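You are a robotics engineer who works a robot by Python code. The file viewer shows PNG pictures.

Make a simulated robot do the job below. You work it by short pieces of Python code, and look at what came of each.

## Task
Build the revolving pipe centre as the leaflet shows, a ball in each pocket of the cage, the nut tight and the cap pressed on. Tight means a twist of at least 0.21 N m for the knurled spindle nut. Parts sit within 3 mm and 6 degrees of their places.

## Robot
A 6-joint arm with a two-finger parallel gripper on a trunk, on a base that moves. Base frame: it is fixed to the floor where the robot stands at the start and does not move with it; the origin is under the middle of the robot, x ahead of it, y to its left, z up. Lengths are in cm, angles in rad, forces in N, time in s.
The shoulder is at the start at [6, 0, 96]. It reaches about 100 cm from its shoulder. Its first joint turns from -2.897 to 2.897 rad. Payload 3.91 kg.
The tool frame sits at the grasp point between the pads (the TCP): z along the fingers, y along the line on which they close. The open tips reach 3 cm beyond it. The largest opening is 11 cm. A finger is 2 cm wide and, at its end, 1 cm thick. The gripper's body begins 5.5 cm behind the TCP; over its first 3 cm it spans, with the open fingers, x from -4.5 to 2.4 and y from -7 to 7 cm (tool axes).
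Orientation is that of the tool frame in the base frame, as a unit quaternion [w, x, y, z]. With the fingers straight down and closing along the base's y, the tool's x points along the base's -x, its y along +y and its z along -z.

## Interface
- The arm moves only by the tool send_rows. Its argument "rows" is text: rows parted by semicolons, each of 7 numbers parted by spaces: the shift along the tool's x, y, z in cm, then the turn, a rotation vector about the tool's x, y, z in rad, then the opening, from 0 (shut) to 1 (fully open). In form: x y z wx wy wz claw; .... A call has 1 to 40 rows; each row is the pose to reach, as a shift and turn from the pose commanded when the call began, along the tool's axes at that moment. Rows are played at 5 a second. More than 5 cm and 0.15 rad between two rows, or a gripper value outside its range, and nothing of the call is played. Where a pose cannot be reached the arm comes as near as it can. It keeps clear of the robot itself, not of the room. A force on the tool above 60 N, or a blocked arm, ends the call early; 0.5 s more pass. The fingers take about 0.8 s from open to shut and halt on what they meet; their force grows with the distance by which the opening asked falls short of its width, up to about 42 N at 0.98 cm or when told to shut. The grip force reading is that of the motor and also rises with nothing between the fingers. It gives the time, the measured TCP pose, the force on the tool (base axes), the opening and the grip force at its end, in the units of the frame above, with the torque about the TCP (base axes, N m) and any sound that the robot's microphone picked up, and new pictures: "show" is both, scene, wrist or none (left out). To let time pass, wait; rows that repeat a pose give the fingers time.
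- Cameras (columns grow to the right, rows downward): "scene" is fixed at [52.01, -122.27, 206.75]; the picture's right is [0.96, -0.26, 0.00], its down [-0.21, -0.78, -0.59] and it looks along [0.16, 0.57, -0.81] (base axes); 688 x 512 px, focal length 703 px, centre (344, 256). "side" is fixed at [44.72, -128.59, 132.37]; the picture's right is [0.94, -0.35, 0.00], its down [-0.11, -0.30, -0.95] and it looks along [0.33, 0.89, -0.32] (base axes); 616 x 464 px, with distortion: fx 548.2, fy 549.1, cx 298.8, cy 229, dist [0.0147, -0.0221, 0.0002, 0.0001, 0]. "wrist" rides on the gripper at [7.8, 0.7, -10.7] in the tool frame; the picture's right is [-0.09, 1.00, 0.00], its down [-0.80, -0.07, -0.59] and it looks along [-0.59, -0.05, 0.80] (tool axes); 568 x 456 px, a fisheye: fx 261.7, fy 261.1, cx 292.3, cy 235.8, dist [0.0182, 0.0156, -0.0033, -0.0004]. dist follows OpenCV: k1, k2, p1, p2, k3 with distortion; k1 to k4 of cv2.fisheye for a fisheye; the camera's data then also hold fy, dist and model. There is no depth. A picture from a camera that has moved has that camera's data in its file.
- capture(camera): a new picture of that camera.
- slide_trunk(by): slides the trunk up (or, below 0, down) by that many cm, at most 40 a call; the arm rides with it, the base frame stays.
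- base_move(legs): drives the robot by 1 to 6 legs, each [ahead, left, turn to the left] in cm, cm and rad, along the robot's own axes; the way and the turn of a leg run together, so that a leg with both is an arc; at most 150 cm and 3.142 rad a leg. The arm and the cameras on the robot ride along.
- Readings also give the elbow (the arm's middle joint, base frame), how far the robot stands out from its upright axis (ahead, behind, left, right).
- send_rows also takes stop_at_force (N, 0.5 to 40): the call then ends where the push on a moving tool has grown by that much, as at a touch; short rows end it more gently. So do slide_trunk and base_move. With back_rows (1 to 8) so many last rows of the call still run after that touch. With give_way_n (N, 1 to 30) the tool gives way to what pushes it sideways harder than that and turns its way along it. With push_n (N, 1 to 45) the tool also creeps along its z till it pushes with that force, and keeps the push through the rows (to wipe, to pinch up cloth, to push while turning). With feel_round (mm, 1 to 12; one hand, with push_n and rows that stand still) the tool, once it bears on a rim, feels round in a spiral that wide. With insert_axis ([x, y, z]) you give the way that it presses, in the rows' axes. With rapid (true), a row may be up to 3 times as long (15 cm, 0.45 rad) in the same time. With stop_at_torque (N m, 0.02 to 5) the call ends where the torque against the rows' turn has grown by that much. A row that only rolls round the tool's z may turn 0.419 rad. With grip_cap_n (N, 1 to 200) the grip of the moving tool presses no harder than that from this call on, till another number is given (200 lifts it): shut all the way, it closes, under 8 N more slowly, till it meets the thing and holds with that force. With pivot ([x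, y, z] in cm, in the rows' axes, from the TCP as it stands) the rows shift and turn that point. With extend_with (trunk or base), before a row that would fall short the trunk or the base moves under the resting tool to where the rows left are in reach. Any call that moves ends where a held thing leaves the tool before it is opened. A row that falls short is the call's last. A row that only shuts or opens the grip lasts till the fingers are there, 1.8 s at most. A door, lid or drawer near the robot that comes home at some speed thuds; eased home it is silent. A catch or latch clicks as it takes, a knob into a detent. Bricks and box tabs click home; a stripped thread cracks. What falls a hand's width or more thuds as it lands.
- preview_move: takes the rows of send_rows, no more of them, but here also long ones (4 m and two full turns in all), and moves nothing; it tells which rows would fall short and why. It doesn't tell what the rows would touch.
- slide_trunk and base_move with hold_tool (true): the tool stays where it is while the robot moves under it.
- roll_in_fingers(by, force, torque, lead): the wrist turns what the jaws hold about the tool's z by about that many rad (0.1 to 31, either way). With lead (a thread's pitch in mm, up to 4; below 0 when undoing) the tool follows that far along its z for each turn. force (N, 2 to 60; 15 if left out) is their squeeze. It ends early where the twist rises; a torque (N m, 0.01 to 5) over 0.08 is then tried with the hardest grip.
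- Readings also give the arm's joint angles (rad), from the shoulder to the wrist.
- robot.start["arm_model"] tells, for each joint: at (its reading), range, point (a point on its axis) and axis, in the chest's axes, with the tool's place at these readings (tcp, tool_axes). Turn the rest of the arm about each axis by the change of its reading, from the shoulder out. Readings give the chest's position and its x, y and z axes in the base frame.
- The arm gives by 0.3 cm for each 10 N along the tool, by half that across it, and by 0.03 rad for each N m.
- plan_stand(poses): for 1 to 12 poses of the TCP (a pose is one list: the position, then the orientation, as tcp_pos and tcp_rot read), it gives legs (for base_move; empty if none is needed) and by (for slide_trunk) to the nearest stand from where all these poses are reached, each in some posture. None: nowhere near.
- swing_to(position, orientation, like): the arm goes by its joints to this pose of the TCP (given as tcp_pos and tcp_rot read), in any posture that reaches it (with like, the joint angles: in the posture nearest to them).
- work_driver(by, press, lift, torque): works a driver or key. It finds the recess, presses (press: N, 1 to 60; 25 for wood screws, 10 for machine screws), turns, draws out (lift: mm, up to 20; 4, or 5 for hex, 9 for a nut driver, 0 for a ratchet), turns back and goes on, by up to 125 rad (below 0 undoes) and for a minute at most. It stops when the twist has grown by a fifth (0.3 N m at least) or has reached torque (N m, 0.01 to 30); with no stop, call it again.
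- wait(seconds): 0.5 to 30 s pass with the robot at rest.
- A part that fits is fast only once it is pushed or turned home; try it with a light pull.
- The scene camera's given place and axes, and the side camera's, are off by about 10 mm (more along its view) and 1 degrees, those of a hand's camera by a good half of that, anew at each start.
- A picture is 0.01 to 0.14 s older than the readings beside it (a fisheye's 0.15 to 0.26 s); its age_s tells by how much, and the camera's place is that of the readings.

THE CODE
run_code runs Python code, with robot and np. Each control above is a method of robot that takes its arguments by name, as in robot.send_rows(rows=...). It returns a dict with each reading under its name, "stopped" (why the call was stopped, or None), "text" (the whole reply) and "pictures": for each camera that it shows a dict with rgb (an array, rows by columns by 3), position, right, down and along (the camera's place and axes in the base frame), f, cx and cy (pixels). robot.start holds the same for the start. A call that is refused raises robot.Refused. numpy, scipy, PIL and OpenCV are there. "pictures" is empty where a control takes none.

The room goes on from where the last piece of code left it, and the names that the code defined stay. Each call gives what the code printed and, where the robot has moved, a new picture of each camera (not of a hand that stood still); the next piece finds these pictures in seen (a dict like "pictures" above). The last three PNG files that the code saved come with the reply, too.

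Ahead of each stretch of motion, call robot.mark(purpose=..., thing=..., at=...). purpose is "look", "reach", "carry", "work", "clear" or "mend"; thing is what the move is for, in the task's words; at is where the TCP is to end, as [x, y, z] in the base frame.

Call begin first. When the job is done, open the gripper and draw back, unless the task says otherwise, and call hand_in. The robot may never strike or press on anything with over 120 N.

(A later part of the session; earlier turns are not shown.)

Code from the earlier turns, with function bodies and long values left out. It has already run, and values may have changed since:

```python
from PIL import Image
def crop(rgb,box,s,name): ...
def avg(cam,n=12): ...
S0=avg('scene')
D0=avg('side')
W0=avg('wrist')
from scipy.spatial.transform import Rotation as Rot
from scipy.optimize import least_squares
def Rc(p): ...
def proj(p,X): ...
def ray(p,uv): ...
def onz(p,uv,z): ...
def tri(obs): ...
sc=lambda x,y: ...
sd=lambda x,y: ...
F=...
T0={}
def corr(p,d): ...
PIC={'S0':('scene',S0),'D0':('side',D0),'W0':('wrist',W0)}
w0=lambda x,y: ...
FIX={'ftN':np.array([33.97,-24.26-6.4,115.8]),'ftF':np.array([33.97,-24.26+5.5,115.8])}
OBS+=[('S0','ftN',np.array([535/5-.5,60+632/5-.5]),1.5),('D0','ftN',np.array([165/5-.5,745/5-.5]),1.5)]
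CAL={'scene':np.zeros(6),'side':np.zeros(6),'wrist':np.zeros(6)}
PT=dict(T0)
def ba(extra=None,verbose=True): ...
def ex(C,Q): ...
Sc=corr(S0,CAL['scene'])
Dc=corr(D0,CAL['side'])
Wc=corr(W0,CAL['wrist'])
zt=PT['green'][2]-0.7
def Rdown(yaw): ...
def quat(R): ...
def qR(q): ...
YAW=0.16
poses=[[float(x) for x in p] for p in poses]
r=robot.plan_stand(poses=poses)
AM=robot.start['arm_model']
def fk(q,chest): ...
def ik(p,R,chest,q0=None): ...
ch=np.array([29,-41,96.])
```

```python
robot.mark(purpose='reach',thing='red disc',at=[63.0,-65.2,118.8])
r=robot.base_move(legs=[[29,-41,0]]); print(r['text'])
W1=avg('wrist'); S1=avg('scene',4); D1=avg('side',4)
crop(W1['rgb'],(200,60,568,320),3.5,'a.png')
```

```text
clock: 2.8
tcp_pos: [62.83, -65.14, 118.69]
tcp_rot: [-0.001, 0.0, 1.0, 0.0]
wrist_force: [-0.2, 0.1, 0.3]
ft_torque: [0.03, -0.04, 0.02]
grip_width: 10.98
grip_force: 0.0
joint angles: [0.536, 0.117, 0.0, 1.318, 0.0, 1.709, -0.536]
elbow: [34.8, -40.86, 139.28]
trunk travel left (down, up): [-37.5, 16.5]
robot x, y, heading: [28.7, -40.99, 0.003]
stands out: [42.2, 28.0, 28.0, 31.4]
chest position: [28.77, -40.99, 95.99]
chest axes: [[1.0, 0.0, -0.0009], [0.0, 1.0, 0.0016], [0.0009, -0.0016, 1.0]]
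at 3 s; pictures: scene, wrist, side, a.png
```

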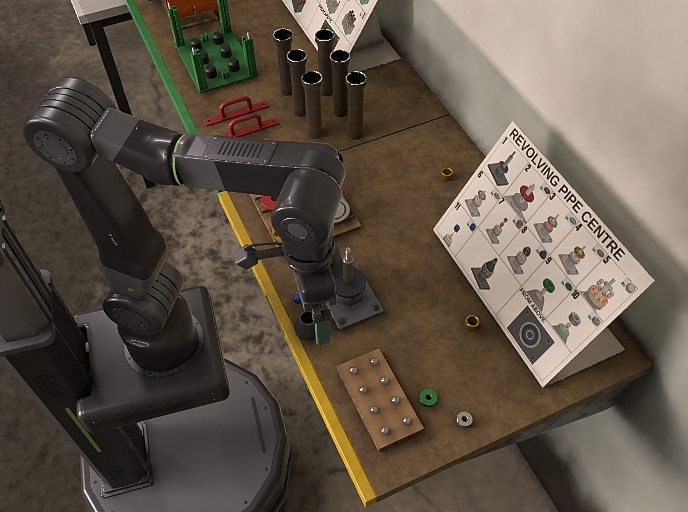

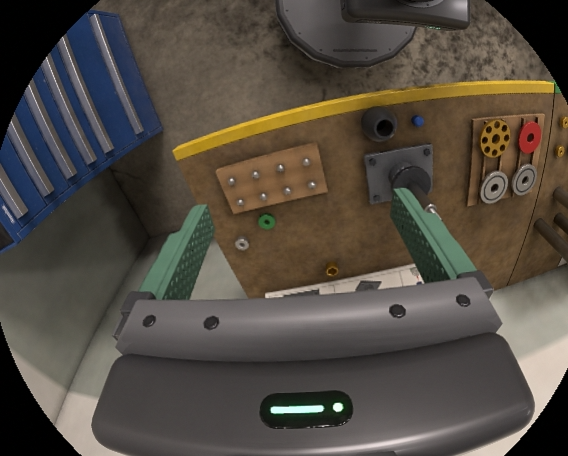

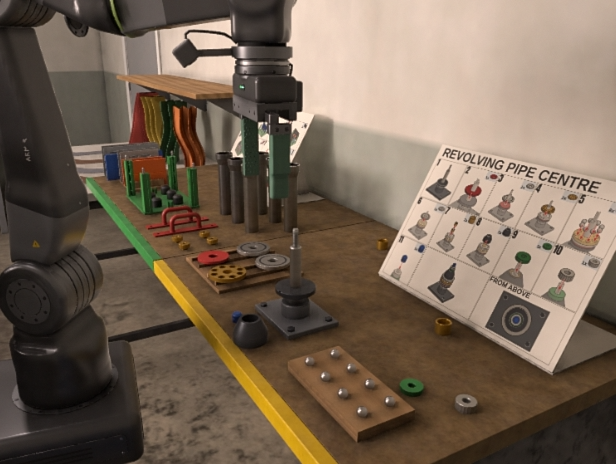

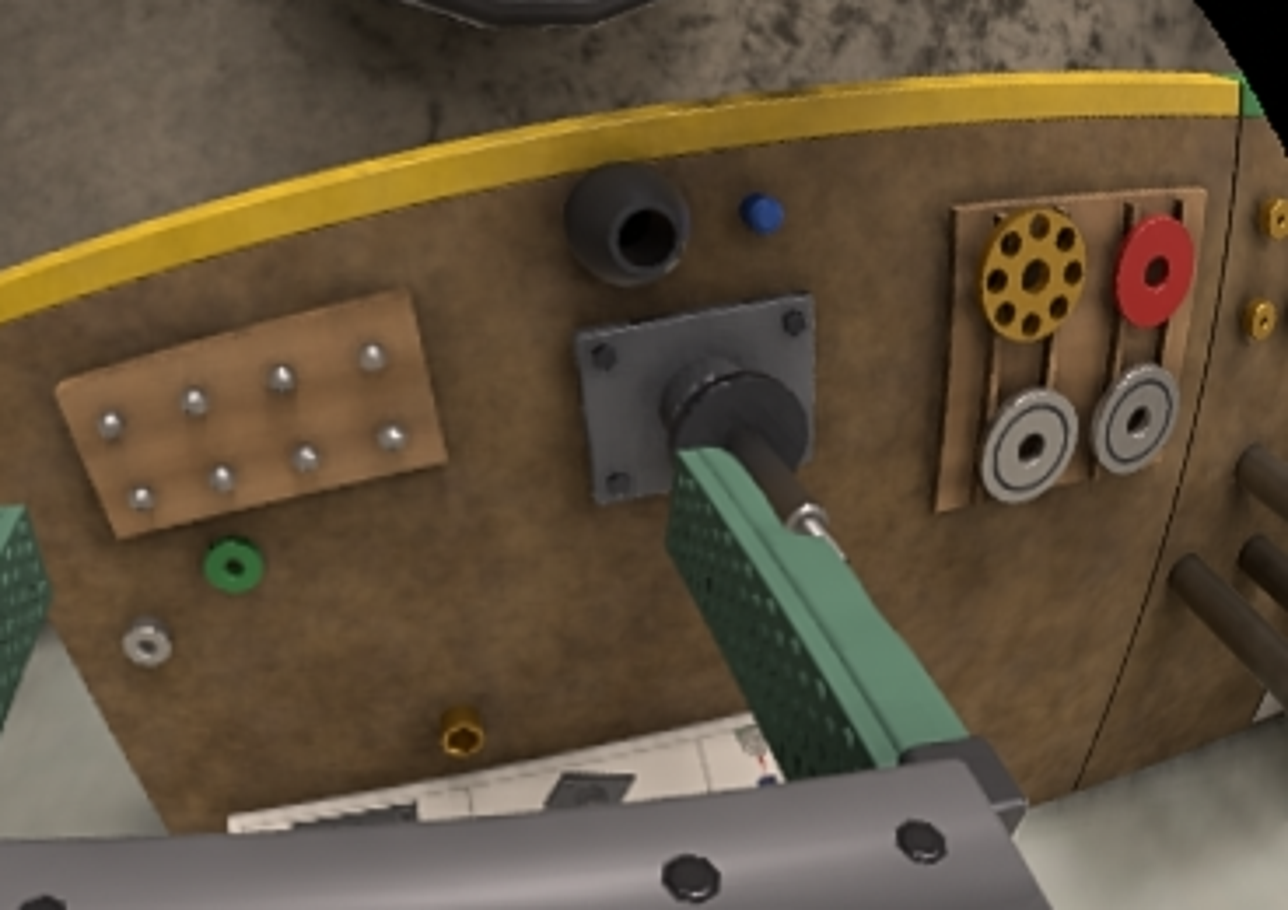

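```python
PIC['W1']=('wrist',W1)
w1=lambda x,y:np.array([200+x/3.5-.5,60+y/3.5-.5])
for k,uv in dict(red=(1156,270),cage=(1036,274),race1=(1137,418),race2=(1031,446),cap=(765,216),cone=(646,239),bolt0=(794,322),bolt1=(603,356),bolt2=(618,484),green=(234,567),nut=(146,646),bushA=(462,738),b0=(372,357),b1=(392,436),b2=(282,378),b3=(306,458),b4=(194,401),b5=(222,478),b6=(110,424),b7=(142,497)).items():
    OBS.append(('W1',k,w1(*uv),.5))
ba(ex)
for k in F: print(k,PT[k])
crop(D1['rgb'],(215,40,345,360),4,'a.png')
crop(D0['rgb'],(225,215,345,355),8,'b.png')
crop(S0['rgb'],(285,235,395,345),9,'c.png')
```

```text
cost 13.059930966573317 n 175
scene [ 0.875 -0.072 -2.513] [ 0.538 -0.118  0.469]
side [ 0.305  0.501 -1.2  ] [-0.083 -0.43  -0.287]
wrist [ 0.231 -0.218 -0.25 ] [-0.229 -0.349  0.439]
S0 rms 0.13 []
D0 rms 0.15 []
W0 rms 0.39 []
W1 rms 0.19 []
red [ 65.274 -16.462  87.625]
race1 [ 75.114 -14.366  87.652]
race2 [ 76.993 -23.478  87.653]
cage [ 66.177 -26.656  87.838]
tip [ 74.286 -45.934 102.211]
cap [ 64.031 -43.574  86.778]
cone [ 64.622 -50.708  89.358]
bushA [ 96.39  -59.391  87.377]
bushB [105.954 -19.51   87.377]
green [ 82.598 -72.154  86.166]
nut [ 87.421 -78.252  86.611]
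b0 [ 70.328 -63.536  87.517]
b1 [ 74.692 -62.832  87.519]
b2 [ 71.023 -67.945  87.519]
b3 [ 75.446 -67.235  87.522]
b4 [ 71.74  -72.411  87.522]
b5 [ 76.164 -71.652  87.527]
b6 [ 72.443 -76.859  87.526]
b7 [ 76.875 -76.101  87.521]
bolt0 [ 69.694 -41.331  86.708]
bolt1 [ 71.397 -51.818  86.711]
bolt2 [ 78.825 -50.59   86.711]
at 3 s; pictures: a.png, b.png, c.png
```

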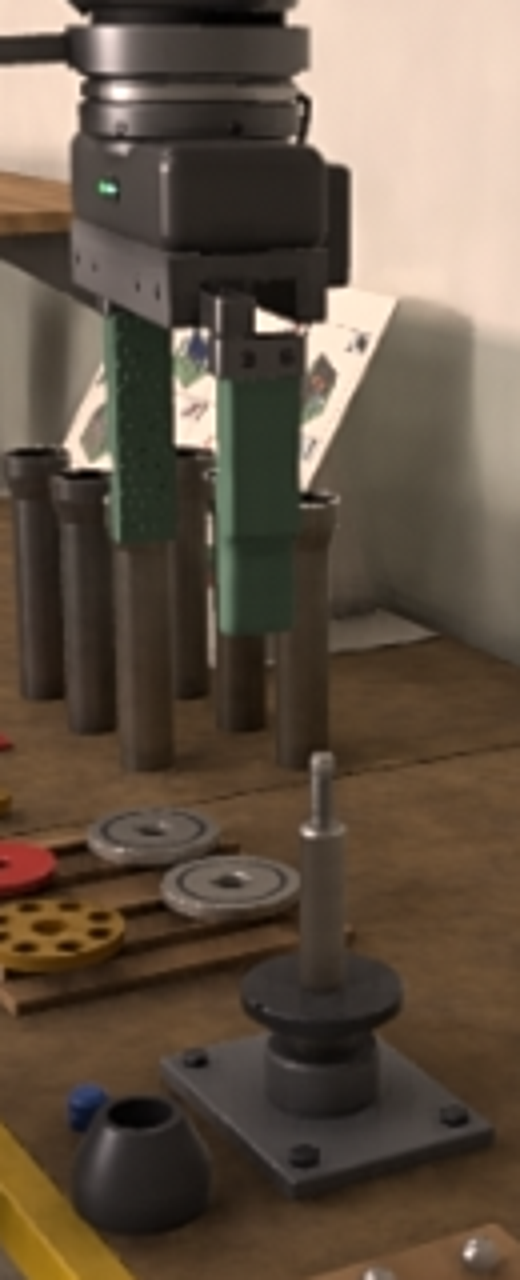

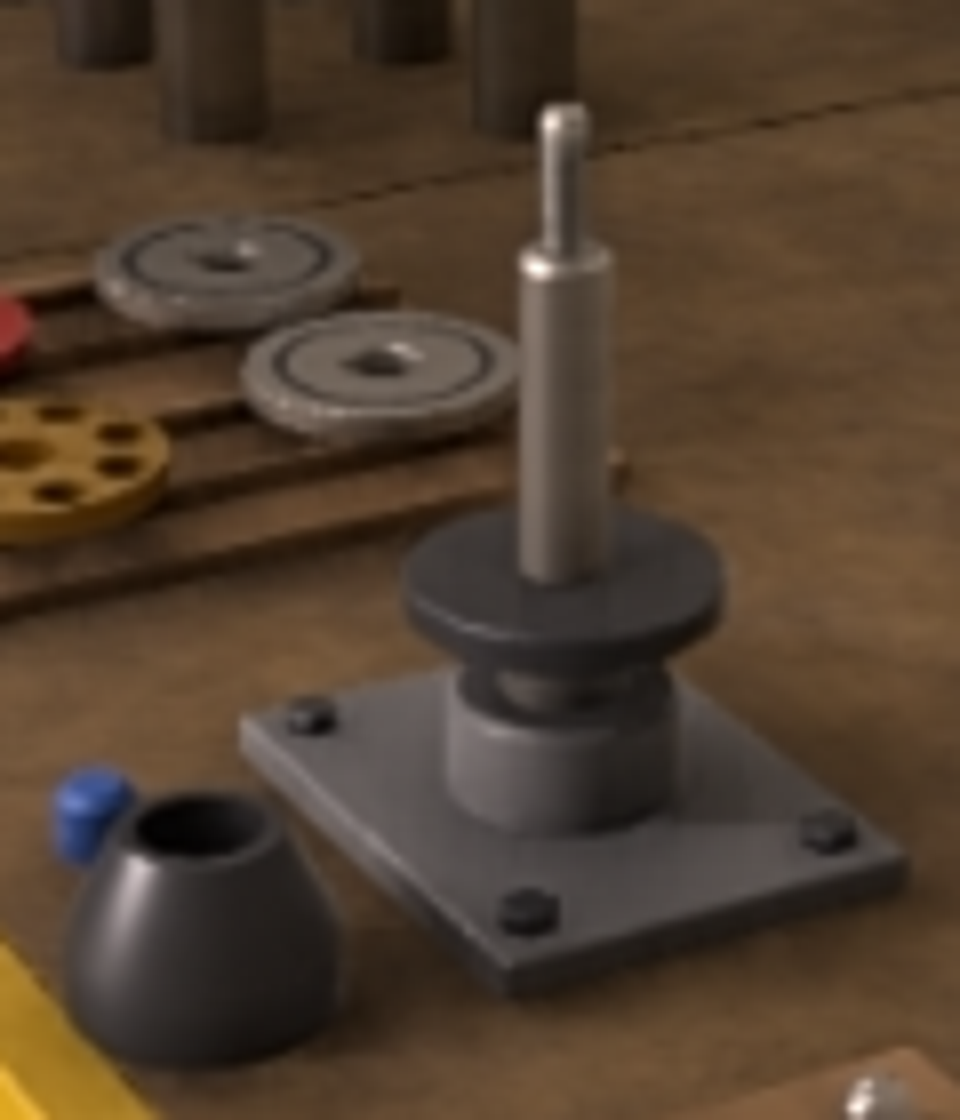

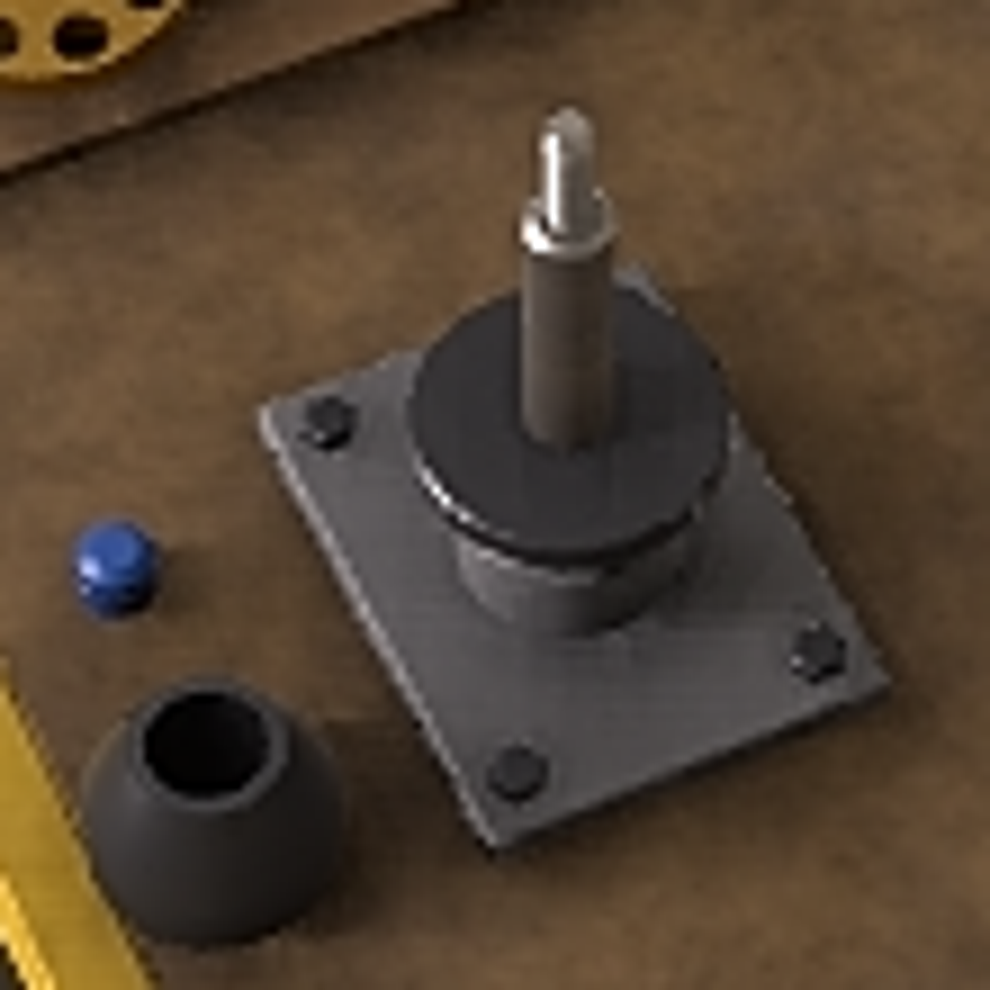

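```python
def mount_from(p,r):
    R=qR(r['tcp_rot']); return R.T@(np.array(p['position'])-r['tcp_pos']), Rc(p)@R
m0=mount_from(W0,robot.start); m1=mount_from(W1,r); print(m0,m1)
MP=(m0[0]+m1[0])/2; U,_,Vt=np.linalg.svd(m0[1]+m1[1]); MR=U@Vt
WT=dict(W0); WT['position']=MP; WT['right'],WT['down'],WT['along']=MR
crop(W1['rgb'],(170,170,250,260),10,'a.png'); crop(W1['rgb'],(365,160,445,250),10,'b.png'); crop(S1['rgb'],(295,295,355,360),12,'c.png')
print(proj(corr(WT,CAL['wrist']),[[1,-5.49,3],[-1,-5.49,3],[1,5.49,3],[-1,5.49,3]]))
print([w0(*x) for x in[(228,138),(259,243),(977,78),(963,185)]])
```

```text
(array([  7.75 ,   0.649, -10.651]), array([[-0.087,  0.996, -0.003],
       [-0.801, -0.072, -0.595],
       [-0.593, -0.049,  0.804]])) (array([  7.831,   0.61 , -10.644]), array([[-0.089,  0.996, -0.002],
       [-0.801, -0.072, -0.594],
       [-0.592, -0.051,  0.804]]))
[[200.965 203.191]
 [209.38  229.189]
 [379.796 187.381]
 [377.327 215.325]]
[array([206.5, 204. ]), array([214.25, 230.25]), array([393.75, 189.  ]), array([390.25, 215.75])]
at 3 s; pictures: a.png, b.png, c.png
```

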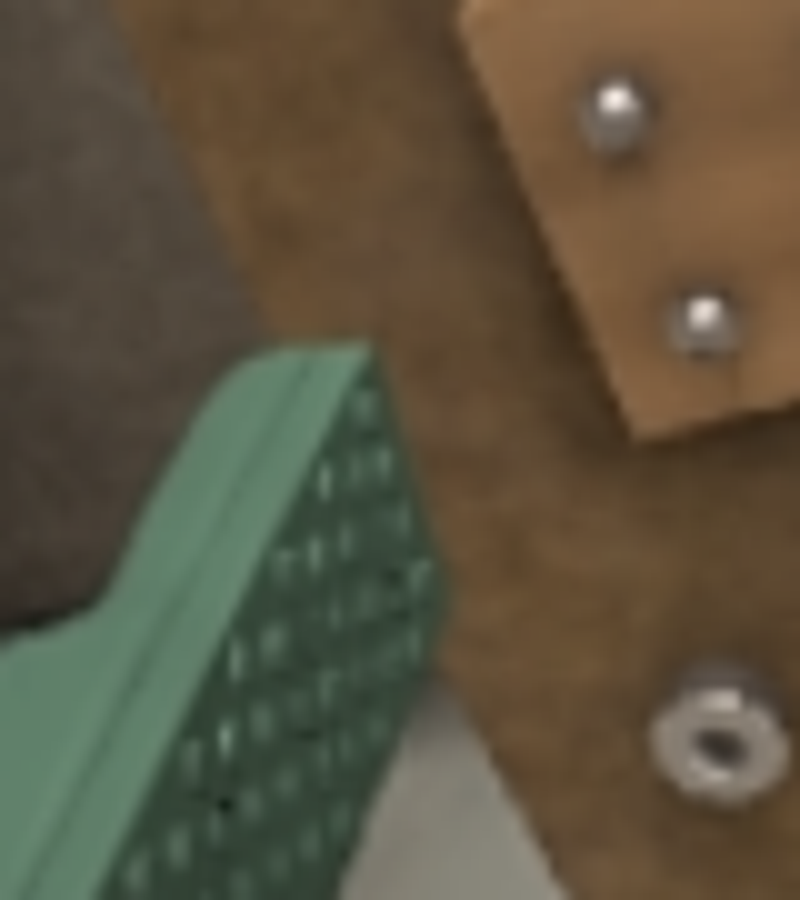

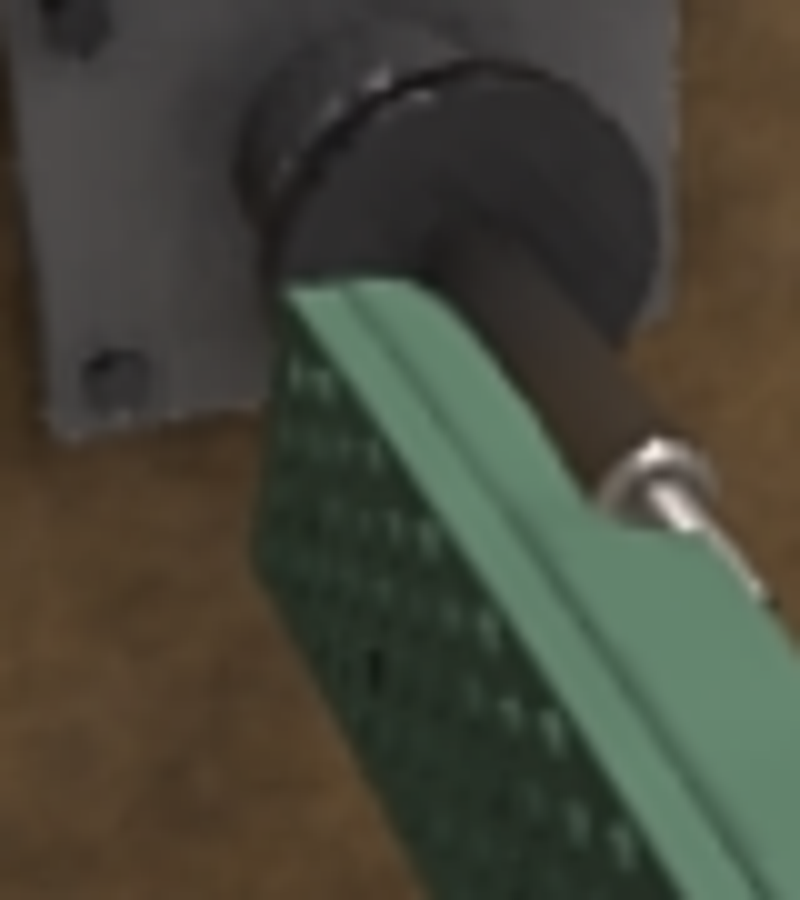

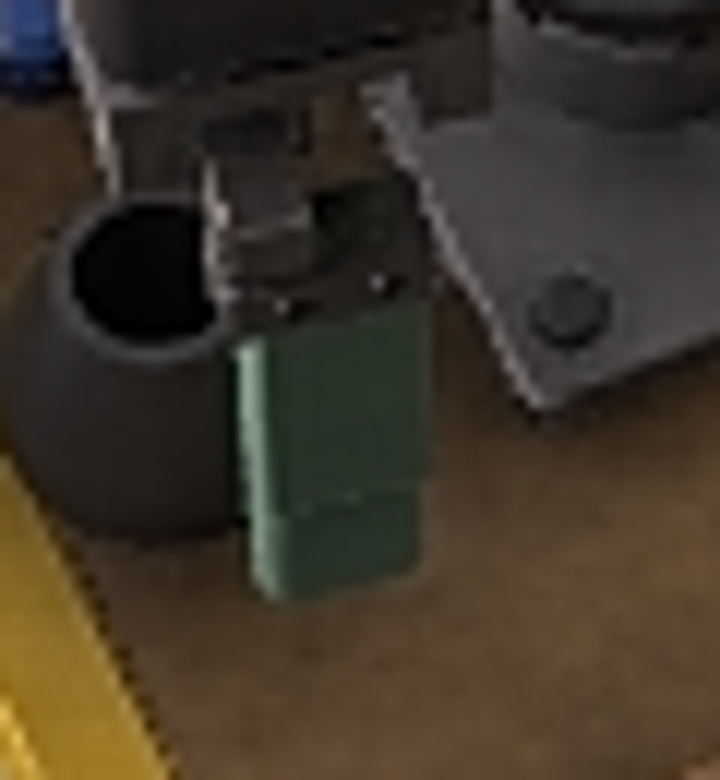

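```python
rc=robot.capture(camera='wrist'); print(rc['text']); print(rc.keys())
print(mount_from(rc['pictures']['wrist'],rc) if 'tcp_pos' in rc else '', W1['position'], rc['pictures']['wrist']['position'])
PIC['WT']=('wrist',WT); PIC['S1']=('scene',S1); PIC['D1']=('side',D1)
FIX.update(tL1=np.array([1,-5.49,3.]),tL2=np.array([-1,-5.49,3.]),tR1=np.array([1,5.49,3.]),tR2=np.array([-1,5.49,3.]))
OBS+=[('WT','tL1',np.array([170+37.3-.5,170+34.2-.5]),.7),('WT','tL2',np.array([170+45.2-.5,170+60.5-.5]),.7),('WT','tR1',np.array([365+28.3-.5,160+28.8-.5]),.7),('WT','tR2',np.array([365+25-.5,160+56-.5]),.7)]
t1=np.array(r['tcp_pos'])
FIX.update(f1N=t1+[0,-6.4,-2.95],f1F=t1+[0,5.49,-3])
OBS+=[('D1','f1N',np.array([215+262/4-.5,40+633/4-.5]),1),('D1','f1F',np.array([215+148/4-.5,40+543/4-.5]),1),('S1','f1N',np.array([295+347/12-.5,295+588/12-.5]),1)]
d8=lambda x,y:np.array([225+x/8-.5,215+y/8-.5]); s9=lambda x,y:np.array([285+x/9-.5,235+y/9-.5])
OBS+=[('D0','shoulder',d8(566,254),.4),('S0','shoulder',s9(569,217),.4),('W1','shoulder',np.array([365+66-.5,160+48.6-.5]),.6),('D0','flange',d8(564,572),.4),('S0','flange',s9(570,416),.4)]
def ex(C,Q):
    zb=np.array([Q['b%d'%i][2] for i in range(8)]); zo=np.array([Q['bolt%d'%i][2] for i in range(3)])
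    return list((zb-zb.mean())/.03)+list((zo-zo.mean())/.03)+[(Q['race1'][2]-Q['race2'][2])/.03,(Q['bushA'][2]-Q['bushB'][2])/.05]+list((Q['tip']-Q['flange'])[:2]/.02)+list((Q['shoulder']-Q['flange'])[:2]/.02)
ba(ex)
for k in list(F)+['shoulder','flange']: print(k,PT[k])
```

```text
taken
dict_keys(['stopped', 'text', 'taken', 'pictures'])
 [ 55.02 -64.53 129.35] [ 55.02 -64.53 129.35]
cost 48.430727672891635 n 203
scene [-0.104 -1.37  -2.906] [-0.127  0.335  0.518]
side [-0.403 -0.19  -1.944] [-0.588  0.068 -0.436]
wrist [-0.405 -0.314  0.183] [-0.263 -0.153  0.531]
S0 rms 0.19 []
D0 rms 0.31 []
W0 rms 0.6 []
W1 rms 0.39 []
WT rms 0.92 [('tR1', array([-1.5, -0.5])), ('tR2', array([-1.5,  0.6]))]
D1 rms 1.92 [('f1N', array([-3. , -1.3]))]
S1 rms 2.48 [('f1N', array([-1.7, -3.1]))]
red [ 65.429 -16.926  87.296]
race1 [ 75.298 -14.842  87.32 ]
race2 [ 77.169 -23.91   87.322]
cage [ 66.29  -27.114  87.556]
tip [ 74.287 -46.364 102.231]
cap [ 64.075 -44.024  86.601]
cone [ 64.591 -51.282  89.396]
bushA [ 96.536 -59.866  87.227]
bushB [106.141 -20.321  87.221]
green [ 82.607 -72.588  86.103]
nut [ 87.48  -78.681  86.525]
b0 [ 70.279 -63.994  87.518]
b1 [ 74.653 -63.306  87.518]
b2 [ 70.967 -68.371  87.519]
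b3 [ 75.402 -67.68   87.521]
b4 [ 71.677 -72.809  87.52 ]
b5 [ 76.118 -72.072  87.524]
b6 [ 72.377 -77.236  87.522]
b7 [ 76.828 -76.502  87.517]
bolt0 [ 69.748 -41.818  86.556]
bolt1 [ 71.424 -52.259  86.563]
bolt2 [ 78.876 -51.073  86.567]
shoulder [ 74.289 -46.367  98.94 ]
flange [ 74.29  -46.367  91.373]
at 3 s; pictures: none, as the robot has not moved
```

```python
ST={'r':r,'claw':1.0}
LOG=[]
def cur(): return np.array(ST['r']['tcp_pos'],float), qR(ST['r']['tcp_rot'])
def rounded(pts,rad):
    pts=[np.array(p,float) for p in pts]; out=[pts[0]]
    for i in range(1,len(pts)-1):
        a,b,c=pts[i-1],pts[i],pts[i+1]; rr=rad[i-1] if hasattr(rad,'__len__') else rad
        la=np.linalg.norm(a-b); lc=np.linalg.norm(c-b)
        ra=min(rr,la*(1 if i==1 else .5)); rb=min(rr,lc*(1 if i==len(pts)-2 else .5))
        p0=b+(a-b)/max(la,1e-9)*ra; p1=b+(c-b)/max(lc,1e-9)*rb
        for t in np.linspace(0,1,15): out.append((1-t)**2*p0+2*t*(1-t)*b+t*t*p1)
    out.append(pts[-1]); return np.array(out)
def plan(way,R=None,claw=None,v=4.0,acc=1.2,rad=4,rot_span=(0,1),claw_span=(0,1),v0=0.4,v1=0.25):
    p0,R0=cur(); R=R0 if R is None else R; c0=ST['claw']; c1=c0 if claw is None else claw
    C=rounded([p0]+list(way),rad); s=np.r_[0,np.cumsum(np.linalg.norm(np.diff(C,axis=0),axis=1))]; L=max(s[-1],1e-6)
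    rv=Rot.from_matrix(R0.T@R).as_rotvec(); ang=np.linalg.norm(rv)
    if ang>1e-3: v=min(v,0.095*L*(rot_span[1]-rot_span[0])/ang)
    g=np.linspace(0,L,400); vv=np.minimum(v,np.minimum(np.sqrt(v0**2+2*acc*g),np.sqrt(v1**2+2*acc*(L-g))))
    t=np.r_[0,np.cumsum(np.diff(g)/((vv[1:]+vv[:-1])/2))]; n=max(1,int(np.ceil(t[-1])))
    ss=np.interp(np.linspace(0,t[-1],n+1)[1:],t,g); rows=[]
    sm=lambda u,sp:(lambda w:w*w*(3-2*w))(np.clip((u-sp[0])/(sp[1]-sp[0]),0,1))
    for x in ss:
        p=np.array([np.interp(x,s,C[:,k]) for k in range(3)]); u=x/L
        rows.append([*(R0.T@(p-p0)),*(rv*sm(u,rot_span)),c0+(c1-c0)*sm(u,claw_span)])
    return rows
def txt(rows): return '; '.join(' '.join('%.4f'%x for x in r_) for r_ in rows)
def brief(r):
    R=qR(r['tcp_rot']); tilt=Rot.from_matrix(R@Rdown(0).T).as_rotvec()
    print('t',r['clock'],'pos',r['tcp_pos'],'rot',tilt.round(3),'F',r['wrist_force'],'T',r['ft_torque'],'w',r['grip_width'],'gf',r['grip_force'],'stop',r['stopped'])
    ex_=[l for l in r['text'].split('\n') if not l.startswith(('clock','tcp_','wrist_force','ft_torque','grip_','joint angles','elbow','trunk travel','robot x','stands out','chest'))]
    if ex_: print('   ',ex_)
def send(rows,**kw):
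    r=robot.send_rows(rows=txt(rows),**kw); ST['r']=r; ST['claw']=rows[-1][6]; LOG.append(r); brief(r); return r
def go(way,R=None,claw=None,kw={},**k): return send(plan(way,R,claw,**k),**kw)
RD=Rdown(YAW)
def shot(name,cams=('wrist',),n=8):
    out=[]
    for c in cams:
        p=avg(c,n if c=='wrist' else 3); p['tcp']=cur(); p['w']=ST['r']['grip_width']; PIC[{'wrist':'W','side':'D','scene':'S'}[c]+name]=(c,p); out.append(p)
    return out[0] if len(out)==1 else out
robot.mark(purpose='reach',thing='red disc',at=[65.4,-16.9,89.6])
go([[64,-48,112]],Rdown(0.08),claw=0.9)
W2=shot('2')
crop(W2['rgb'],(180,40,520,300),3.5,'a.png')
```

```text
t 4.9 pos [63.68, -47.82, 111.81] rot [-0.002  0.     0.08 ] F [-0.2, -0.4, 1.1] T [0.02, -0.01, 0.01] w 9.87 gf 0.3 stop None
    ["joints allow a turn about the tool's z of: [2.967, -2.793]"]
at 5 s; pictures: scene, wrist, side, a.png
```

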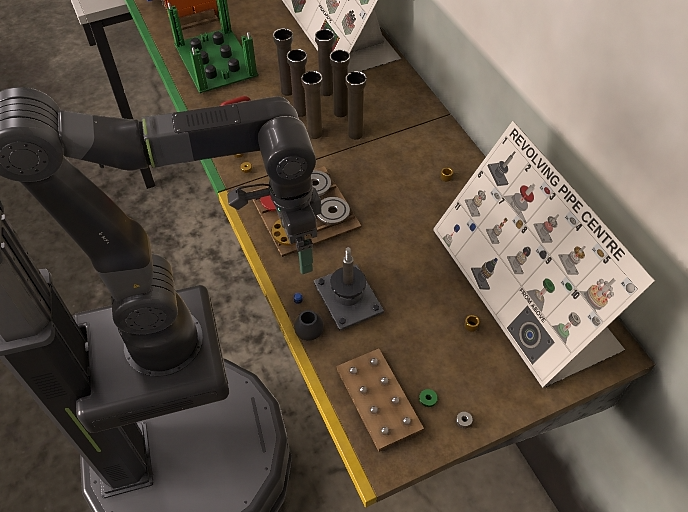

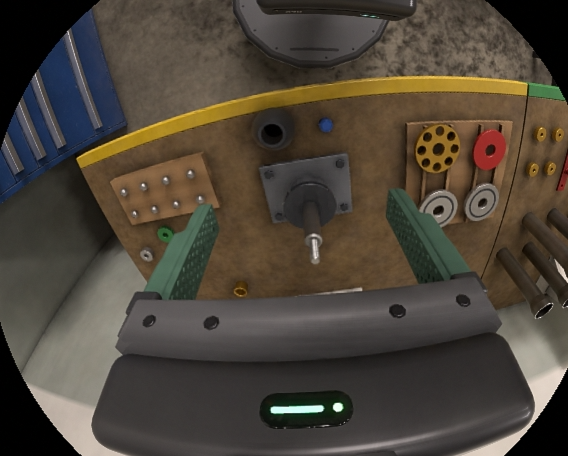

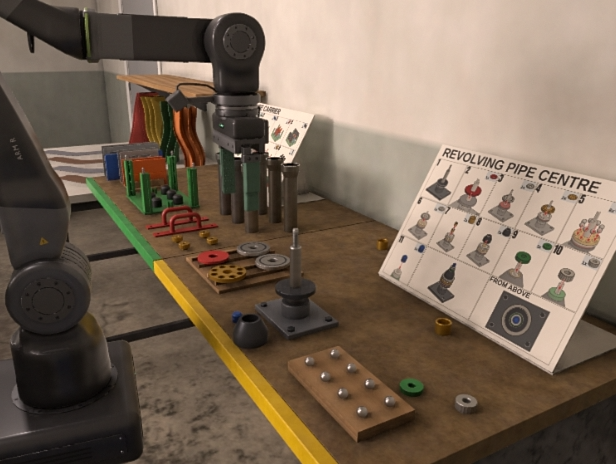

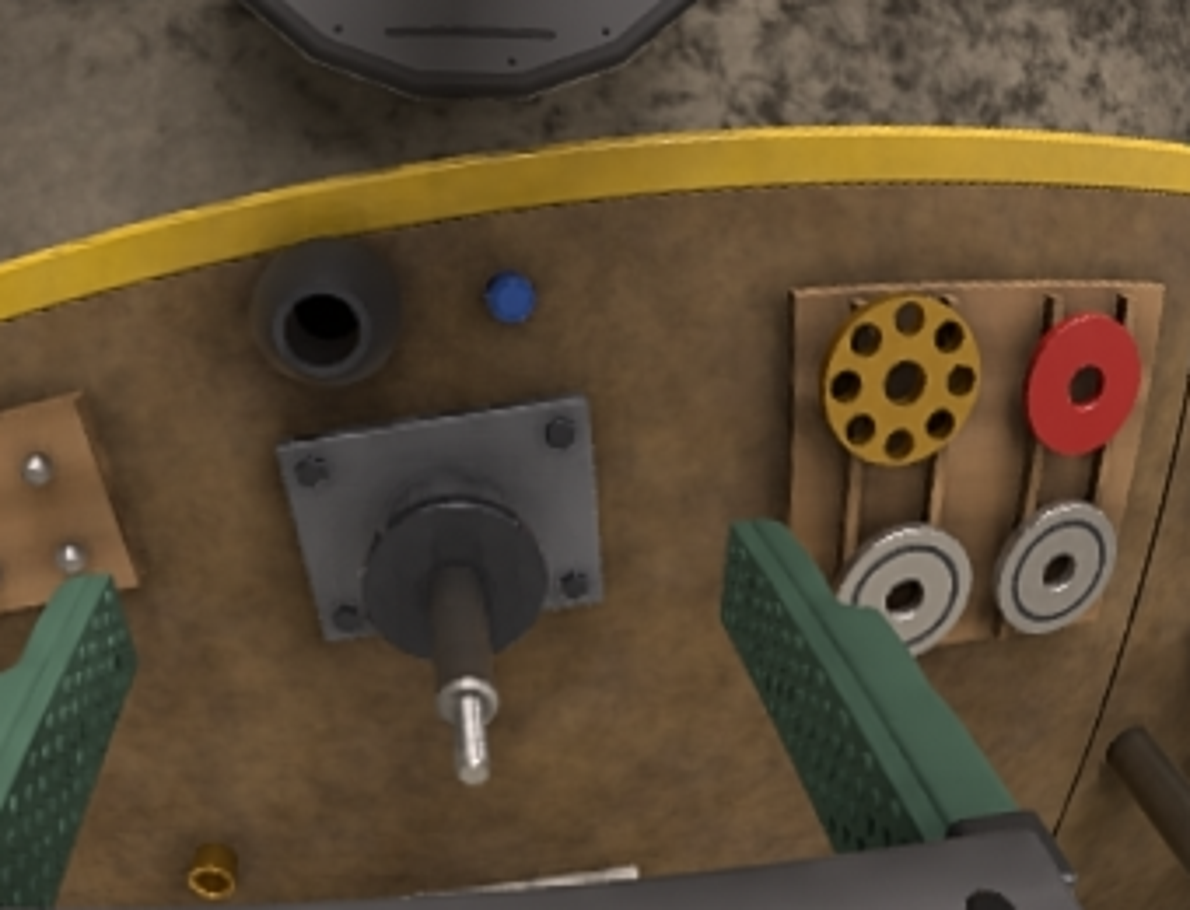

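```python
def pose_from(p):
    U,_,Vt=np.linalg.svd(Rc(p).T@MR); R=U@Vt; return np.array(p['position'])-R@MP,R
for p in (W0,W1,W2):
    a,b=pose_from(p); print(a,Rot.from_matrix(b@Rdown(0).T).as_rotvec().round(4))
print(mount_from(W2,ST['r']))
w2=lambda x,y:np.array([180+x/3.5-.5,40+y/3.5-.5])
for k,uv in dict(red=(1087,386),cage=(905,382),race1=(1060,570),race2=(905,596),cap=(511,300),cone=(322,330),bolt0=(560,433),bolt1=(311,471),bolt2=(346,619),bolt3=(574,584),bushA=(212,879),b0=(37,468),b1=(69,557),tip=(473,768),shoulder=(468,703),flange=(456,581)).items():
    OBS.append(('W2',k,w2(*uv),.5))
OBS[:]=[o for o in OBS if o[1]!='bolt3']
# flexible fit: per-picture pose noise, focal scale, finger geometry
EXT={'fs':np.zeros(3),'fg':np.zeros(3)}; PN={}
def cam(pn,C=None,fs=None,N=None):
    c,p=PIC[pn]; C=CAL if C is None else C; fs=EXT['fs'] if fs is None else fs; N=PN if N is None else N
    if pn in N:
        n=N[pn]; p=dict(p); Rn=Rot.from_rotvec(n[3:]).as_matrix(); t=pose_from(p)[0]
        p['position']=t+Rn@(p['position']-t)+n[:3]; p['right'],p['down'],p['along']=Rc(p)@Rn.T
    q=corr(p,C[c]); k=1+fs[['scene','side','wrist'].index(c)]; q['f']=p['f']*k; q['fy']=p.get('fy',p['f'])*k
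    return q
def ba(extra=None,verbose=True,sfs=0.005,sp=0.03,sr=0.0012):
    names=sorted({o[1] for o in OBS if o[1] not in FIX}); cams=['scene','side','wrist']
    by={}
    for o in OBS: by.setdefault(o[0],[]).append(o)
    wp=[k for k in by if k[0]=='W' and k!='WT']
    for n in names:
        if n not in PT: PT[n]=tri([(cam(o[0]),o[2]) for o in OBS if o[1]==n])[0]
    x0=np.concatenate([CAL[c] for c in cams]+[EXT['fs'],EXT['fg']]+[PN.get(k,np.zeros(6)) for k in wp]+[PT[n] for n in names]); o0=24+6*len(wp)
    def un(x):
        fg=x[21:24]; Q={**FIX,**{n:x[o0+3*i:o0+3+3*i] for i,n in enumerate(names)}}
        for n in FIX:
            if n[0]=='t' and n[1] in 'LR': v=FIX[n]; Q[n]=v+np.array([np.sign(v[0])*fg[0],np.sign(v[1])*fg[1],fg[2]])
        return {c:x[6*i:6*i+6] for i,c in enumerate(cams)},x[18:21],fg,{k:x[24+6*i:30+6*i] for i,k in enumerate(wp)},Q
    def res(x):
        C,fs,fg,N,Q=un(x); r=[]
        for pn,os_ in by.items():
            r.append(((proj(cam(pn,C,fs,N),[Q[o[1]] for o in os_])-np.array([o[2] for o in os_]))/np.array([o[3] for o in os_])[:,None]).ravel())
        for c in cams: r.append(C[c]/((0.55 if c=='wrist' else 1)*np.array([.8,.8,1.5,.012,.012,.012])))
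        r+= [fs/sfs,fg/np.array([.05,.05,.1])]
        for k in wp: r.append(N[k]/(np.array([sp]*3+[sr]*3)*(np.array([10,10,2,1,1,3]) if k=='W0' else 1)))
        if extra: r.append(np.array(extra(C,Q)))
        return np.concatenate(r)
    s=least_squares(res,x0,loss='soft_l1',f_scale=2,x_scale='jac'); C,fs,fg,N,Q=un(s.x); CAL.update(C); PT.update({n:Q[n] for n in names}); EXT.update(fs=fs,fg=fg); PN.update(N)
    if verbose:
        print('cost',s.cost,'n',len(s.fun),'fs',fs.round(4),'fg',fg)
        for c in cams: print(c,CAL[c][:3],np.degrees(CAL[c][3:]))
        for pn,os_ in by.items():
            e=proj(cam(pn),[Q[o[1]] for o in os_])-np.array([o[2] for o in os_])
            print(pn,'rms',np.sqrt((e**2).mean()).round(2),(np.r_[N[pn][:3],N[pn][3:]*1000].round(2) if pn in N else ''),[(o[1],x.round(1)) for o,x in zip(os_,e) if np.abs(x).max()>2*o[3]])
    return s
ba(ex)
for k in list(F)+['shoulder','flange']: print(k,PT[k])
```

```text
[ 34.016 -24.227 118.787] [-0.001 -0.001  0.001]
[ 62.784 -65.173 118.683] [-0.001  0.003 -0.001]
[ 63.709 -47.753 111.84 ] [-0.004  0.002  0.081]
(array([  7.737,   0.71 , -10.691]), array([[-0.087,  0.996, -0.   ],
       [-0.802, -0.07 , -0.593],
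       [-0.591, -0.052,  0.805]]))
cost 63.39434706596187 n 257 fs [-0.005 -0.002 -0.003] fg [-0.015  0.145 -0.146]
scene [ 0.952 -0.796 -1.861] [ 0.171 -0.348  0.437]
side [ 0.152  0.008 -1.156] [-0.357 -0.611 -0.259]
wrist [-0.407 -0.111 -0.123] [ 0.022 -0.184  0.149]
S0 rms 0.39  []
D0 rms 0.52  [('ftN', array([3.2, 0.6]))]
W0 rms 0.4 [-0.2  -0.03  0.01 -0.37 -0.06  1.52] []
W1 rms 0.33 [-0.06  0.11 -0.01  4.82  3.37  1.03] []
WT rms 0.4  []
D1 rms 0.98  []
S1 rms 1.99  [('f1N', array([-0.5, -2.8]))]
W2 rms 0.25 [ 0.07 -0.05  0.02 -2.58 -3.87 -0.87] []
red [ 64.582 -16.873  87.872]
race1 [ 74.412 -14.604  87.746]
race2 [ 76.322 -23.753  87.747]
cage [ 65.54  -27.019  88.058]
tip [ 73.737 -46.132 102.382]
cap [ 63.49  -43.927  87.05 ]
cone [ 64.075 -51.055  89.663]
bushA [ 95.783 -59.509  87.499]
bushB [105.134 -19.897  87.495]
green [ 82.052 -72.293  86.459]
nut [ 86.899 -78.316  86.866]
b0 [ 69.789 -63.785  87.863]
b1 [ 74.134 -63.098  87.869]
b2 [ 70.516 -68.174  87.872]
b3 [ 74.905 -67.457  87.872]
b4 [ 71.248 -72.596  87.874]
b5 [ 75.639 -71.831  87.876]
b6 [ 71.967 -77.002  87.876]
b7 [ 76.366 -76.239  87.869]
bolt0 [ 69.12  -41.651  86.938]
bolt1 [ 70.853 -52.058  86.941]
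bolt2 [ 78.24  -50.854  86.943]
shoulder [ 73.742 -46.133  99.172]
flange [ 73.737 -46.132  91.585]
at 5 s; pictures: none, as the robot has not moved
```

```python
from scipy.ndimage import map_coordinates, gaussian_filter
from PIL import ImageDraw
def circ(c,r,a,ax=None):
    P_=np.stack([r*np.cos(a),r*np.sin(a),0*a],1)
    if ax is not None: P_=P_@Rot.from_rotvec(ax).as_matrix().T
    return np.array(c)+P_
def edges(q,c,r,a,w=3,sig=0.6,chan=None,sign=0):
    im=q['rgb'].astype(float)
    if chan is not None: im=(im@np.array(chan,float))[...,None]
    im=np.stack([gaussian_filter(im[...,k],sig) for k in range(im.shape[2])],-1)
    u=proj(q,circ(c,r,a)); t=proj(q,circ(c,r,a+1e-3))-u; n=np.stack([t[:,1],-t[:,0]],1); n/=np.linalg.norm(n,axis=1,keepdims=True)
    n*=np.sign(((u-proj(q,[c]))*n).sum(1))[:,None]
    s=np.arange(-w,w+.01,.1); pts=u[:,None,:]+s[None,:,None]*n[:,None,:]
    v=np.stack([map_coordinates(im[...,k],[pts[...,1],pts[...,0]],order=3,mode='nearest') for k in range(im.shape[2])],-1)
    d=np.gradient(v,axis=1)*10; g=np.linalg.norm(d,axis=2) if sign==0 else sign*d.sum(2)
    i=g.argmax(1); ok=(i>0)&(i<len(s)-1)
    return pts[np.arange(len(a)),i][ok],g.max(1)[ok]
def fitc(q,c,r,arcs=((0,360),),w=3,fixr=False,it=3,ret=False,**k):
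    a=np.radians(np.concatenate([np.arange(x,y,4.) for x,y in arcs])); c=np.array(c,float)
    for j in range(it):
        e,g=edges(q,c,r,a,w=w if j==0 else min(w,2),**k); X=onz(q,e,c[2])[:,:2]
        f=lambda x:np.linalg.norm(X-x[:2],axis=1)-(r if fixr else x[2])
        s=least_squares(f,[c[0],c[1],r],loss='cauchy',f_scale=0.02); c[:2]=s.x[:2]; r=r if fixr else s.x[2]
    out=(c,round(float(r),3),round(float(np.median(np.abs(s.fun))),3))
    return out+(e,) if ret else out
def view(q,box,s,name,circs=(),pts=(),gain=1):
    im=Image.fromarray(np.clip(q['rgb']*float(gain),0,255).astype(np.uint8)).crop(box); im=im.resize((int(im.width*s),int(im.height*s)),Image.BICUBIC); d=ImageDraw.Draw(im)
    f=lambda u:(u+.5-np.array(box[:2]))*s
    for c,r in circs:
        for x,y in f(proj(q,circ(c,r,np.radians(np.arange(0,360,5.))))): d.ellipse([x-1,y-1,x+1,y+1],fill=(0,255,255))
    for P_ in pts:
        P_=np.array(P_,float); x,y=f(proj(q,[P_])[0] if len(P_)==3 else P_); d.line([x-5,y,x+5,y],fill=(255,0,255)); d.line([x,y-5,x,y+5],fill=(255,0,255))
    im.save(name)
ba(ex,sr=0.002,verbose=False)
cs=[]
for k,r0 in dict(red=3.1,race1=3.25,race2=3.25,cage=3.25,flange=3.2,green=1.5,nut=1.3).items():
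    for pn in('S0','D0','W1','W2'):
        o=fitc(cam(pn),PT[k],r0,w=2.5); print(k,pn,o)
        if pn=='W2': cs.append(o[:2])
view(cam('W2'),(240,100,520,270),4.5,'a.png',cs)
```

```text
red S0 (array([ 64.713, -17.209,  87.982]), 3.408, 0.048)
red D0 (array([ 64.698, -17.4  ,  87.982]), 3.435, 0.061)
red W1 (array([ 64.803, -16.674,  87.982]), 3.475, 0.034)
red W2 (array([ 64.766, -17.019,  87.982]), 3.406, 0.024)
race1 S0 (array([ 74.494, -14.995,  87.911]), 3.022, 0.374)
race1 D0 (array([ 74.244, -15.27 ,  87.911]), 2.803, 0.17)
race1 W1 (array([ 74.019, -14.797,  87.911]), 3.3, 0.112)
race1 W2 (array([ 74.586, -14.771,  87.911]), 3.03, 0.387)
race2 S0 (array([ 76.356, -24.096,  87.912]), 3.025, 0.367)
race2 D0 (array([ 76.579, -23.728,  87.912]), 3.507, 0.134)
race2 W1 (array([ 76.435, -24.364,  87.912]), 3.206, 0.162)
race2 W2 (array([ 76.543, -23.901,  87.912]), 3.056, 0.031)
cage S0 (array([ 65.79 , -27.326,  88.189]), 3.672, 0.157)
cage D0 (array([ 65.776, -26.406,  88.189]), 3.08, 0.135)
cage W1 (array([ 65.754, -26.95 ,  88.189]), 3.484, 0.261)
cage W2 (array([ 65.698, -27.113,  88.189]), 3.49, 0.126)
flange S0 (array([ 73.813, -46.164,  91.686]), 3.609, 0.052)
flange D0 (array([ 73.849, -45.902,  91.686]), 3.644, 0.054)
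flange W1 (array([ 73.776, -46.096,  91.686]), 3.54, 0.077)
flange W2 (array([ 73.857, -46.23 ,  91.686]), 3.658, 0.047)
green S0 (array([ 82.009, -72.331,  86.577]), 1.662, 0.019)
green D0 (array([ 82.009, -72.318,  86.577]), 1.658, 0.021)
green W1 (array([ 82.053, -72.276,  86.577]), 1.616, 0.019)
green W2 (array([ 82.161, -72.352,  86.577]), 1.685, 0.032)
nut S0 (array([ 86.845, -78.36 ,  86.976]), 1.415, 0.019)
nut D0 (array([ 86.807, -78.305,  86.976]), 1.415, 0.021)
nut W1 (array([ 86.738, -78.205,  86.976]), 1.408, 0.024)
nut W2 (array([ 86.99 , -78.44 ,  86.976]), 1.454, 0.035)
at 5 s; pictures: a.png
```

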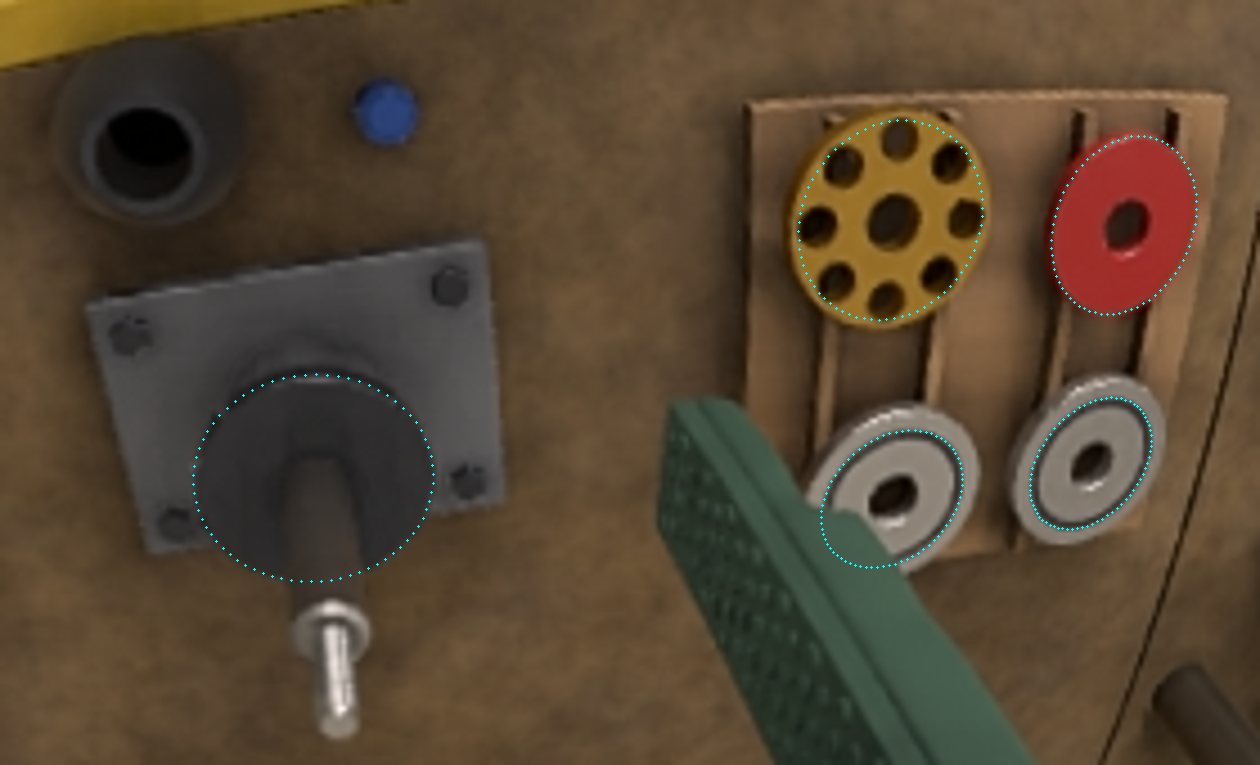

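```python
TH=np.radians(26)
RT=RD@Rot.from_rotvec([0,TH,0]).as_matrix()
GT=np.array([-0.3,0,2.55])
Sc=cam('S0')
print('tubes',onz(Sc,[[314,135],[355,135]],85.8), tri([(Sc,[312,77]),(cam('D0'),[215+310/4,40+497/4])]))
tgt=np.array([64.75,-16.9,92.6])-RT@GT
print(tgt, ik(tgt,RT,np.array([28.77,-41,96]))[0])
rows=plan([tgt],RT,claw=0.77)
print(robot.preview_move(rows=txt(rows))['text'])
send(rows)
W3,D3,S3=shot('3',('wrist','side','scene'))
view(cam('W3'),(130,70,470,310),3.6,'a.png',[(PT['red'],3.35)])
```

```text
tubes [[78.633  2.08  85.8  ]
 [88.427 -0.745 85.8  ]] (array([ 83.074,  -2.704, 105.191]), [array([22.8,  5.2]), array([-20.8,  -4.5])])
[ 65.587 -16.765  95.023] [-0.707  0.536 -0.     1.505  0.231  1.498  0.484]
every row is in reach
t 9.2 pos [65.86, -16.89, 95.39] rot [-0.032  0.456  0.16 ] F [0.0, 0.2, 0.1] T [0.0, 0.01, -0.01] w 8.52 gf 0.0 stop None
    ["joints allow a turn about the tool's z of: [2.443, -3.491]"]
at 9 s; pictures: scene, wrist, side, a.png
```

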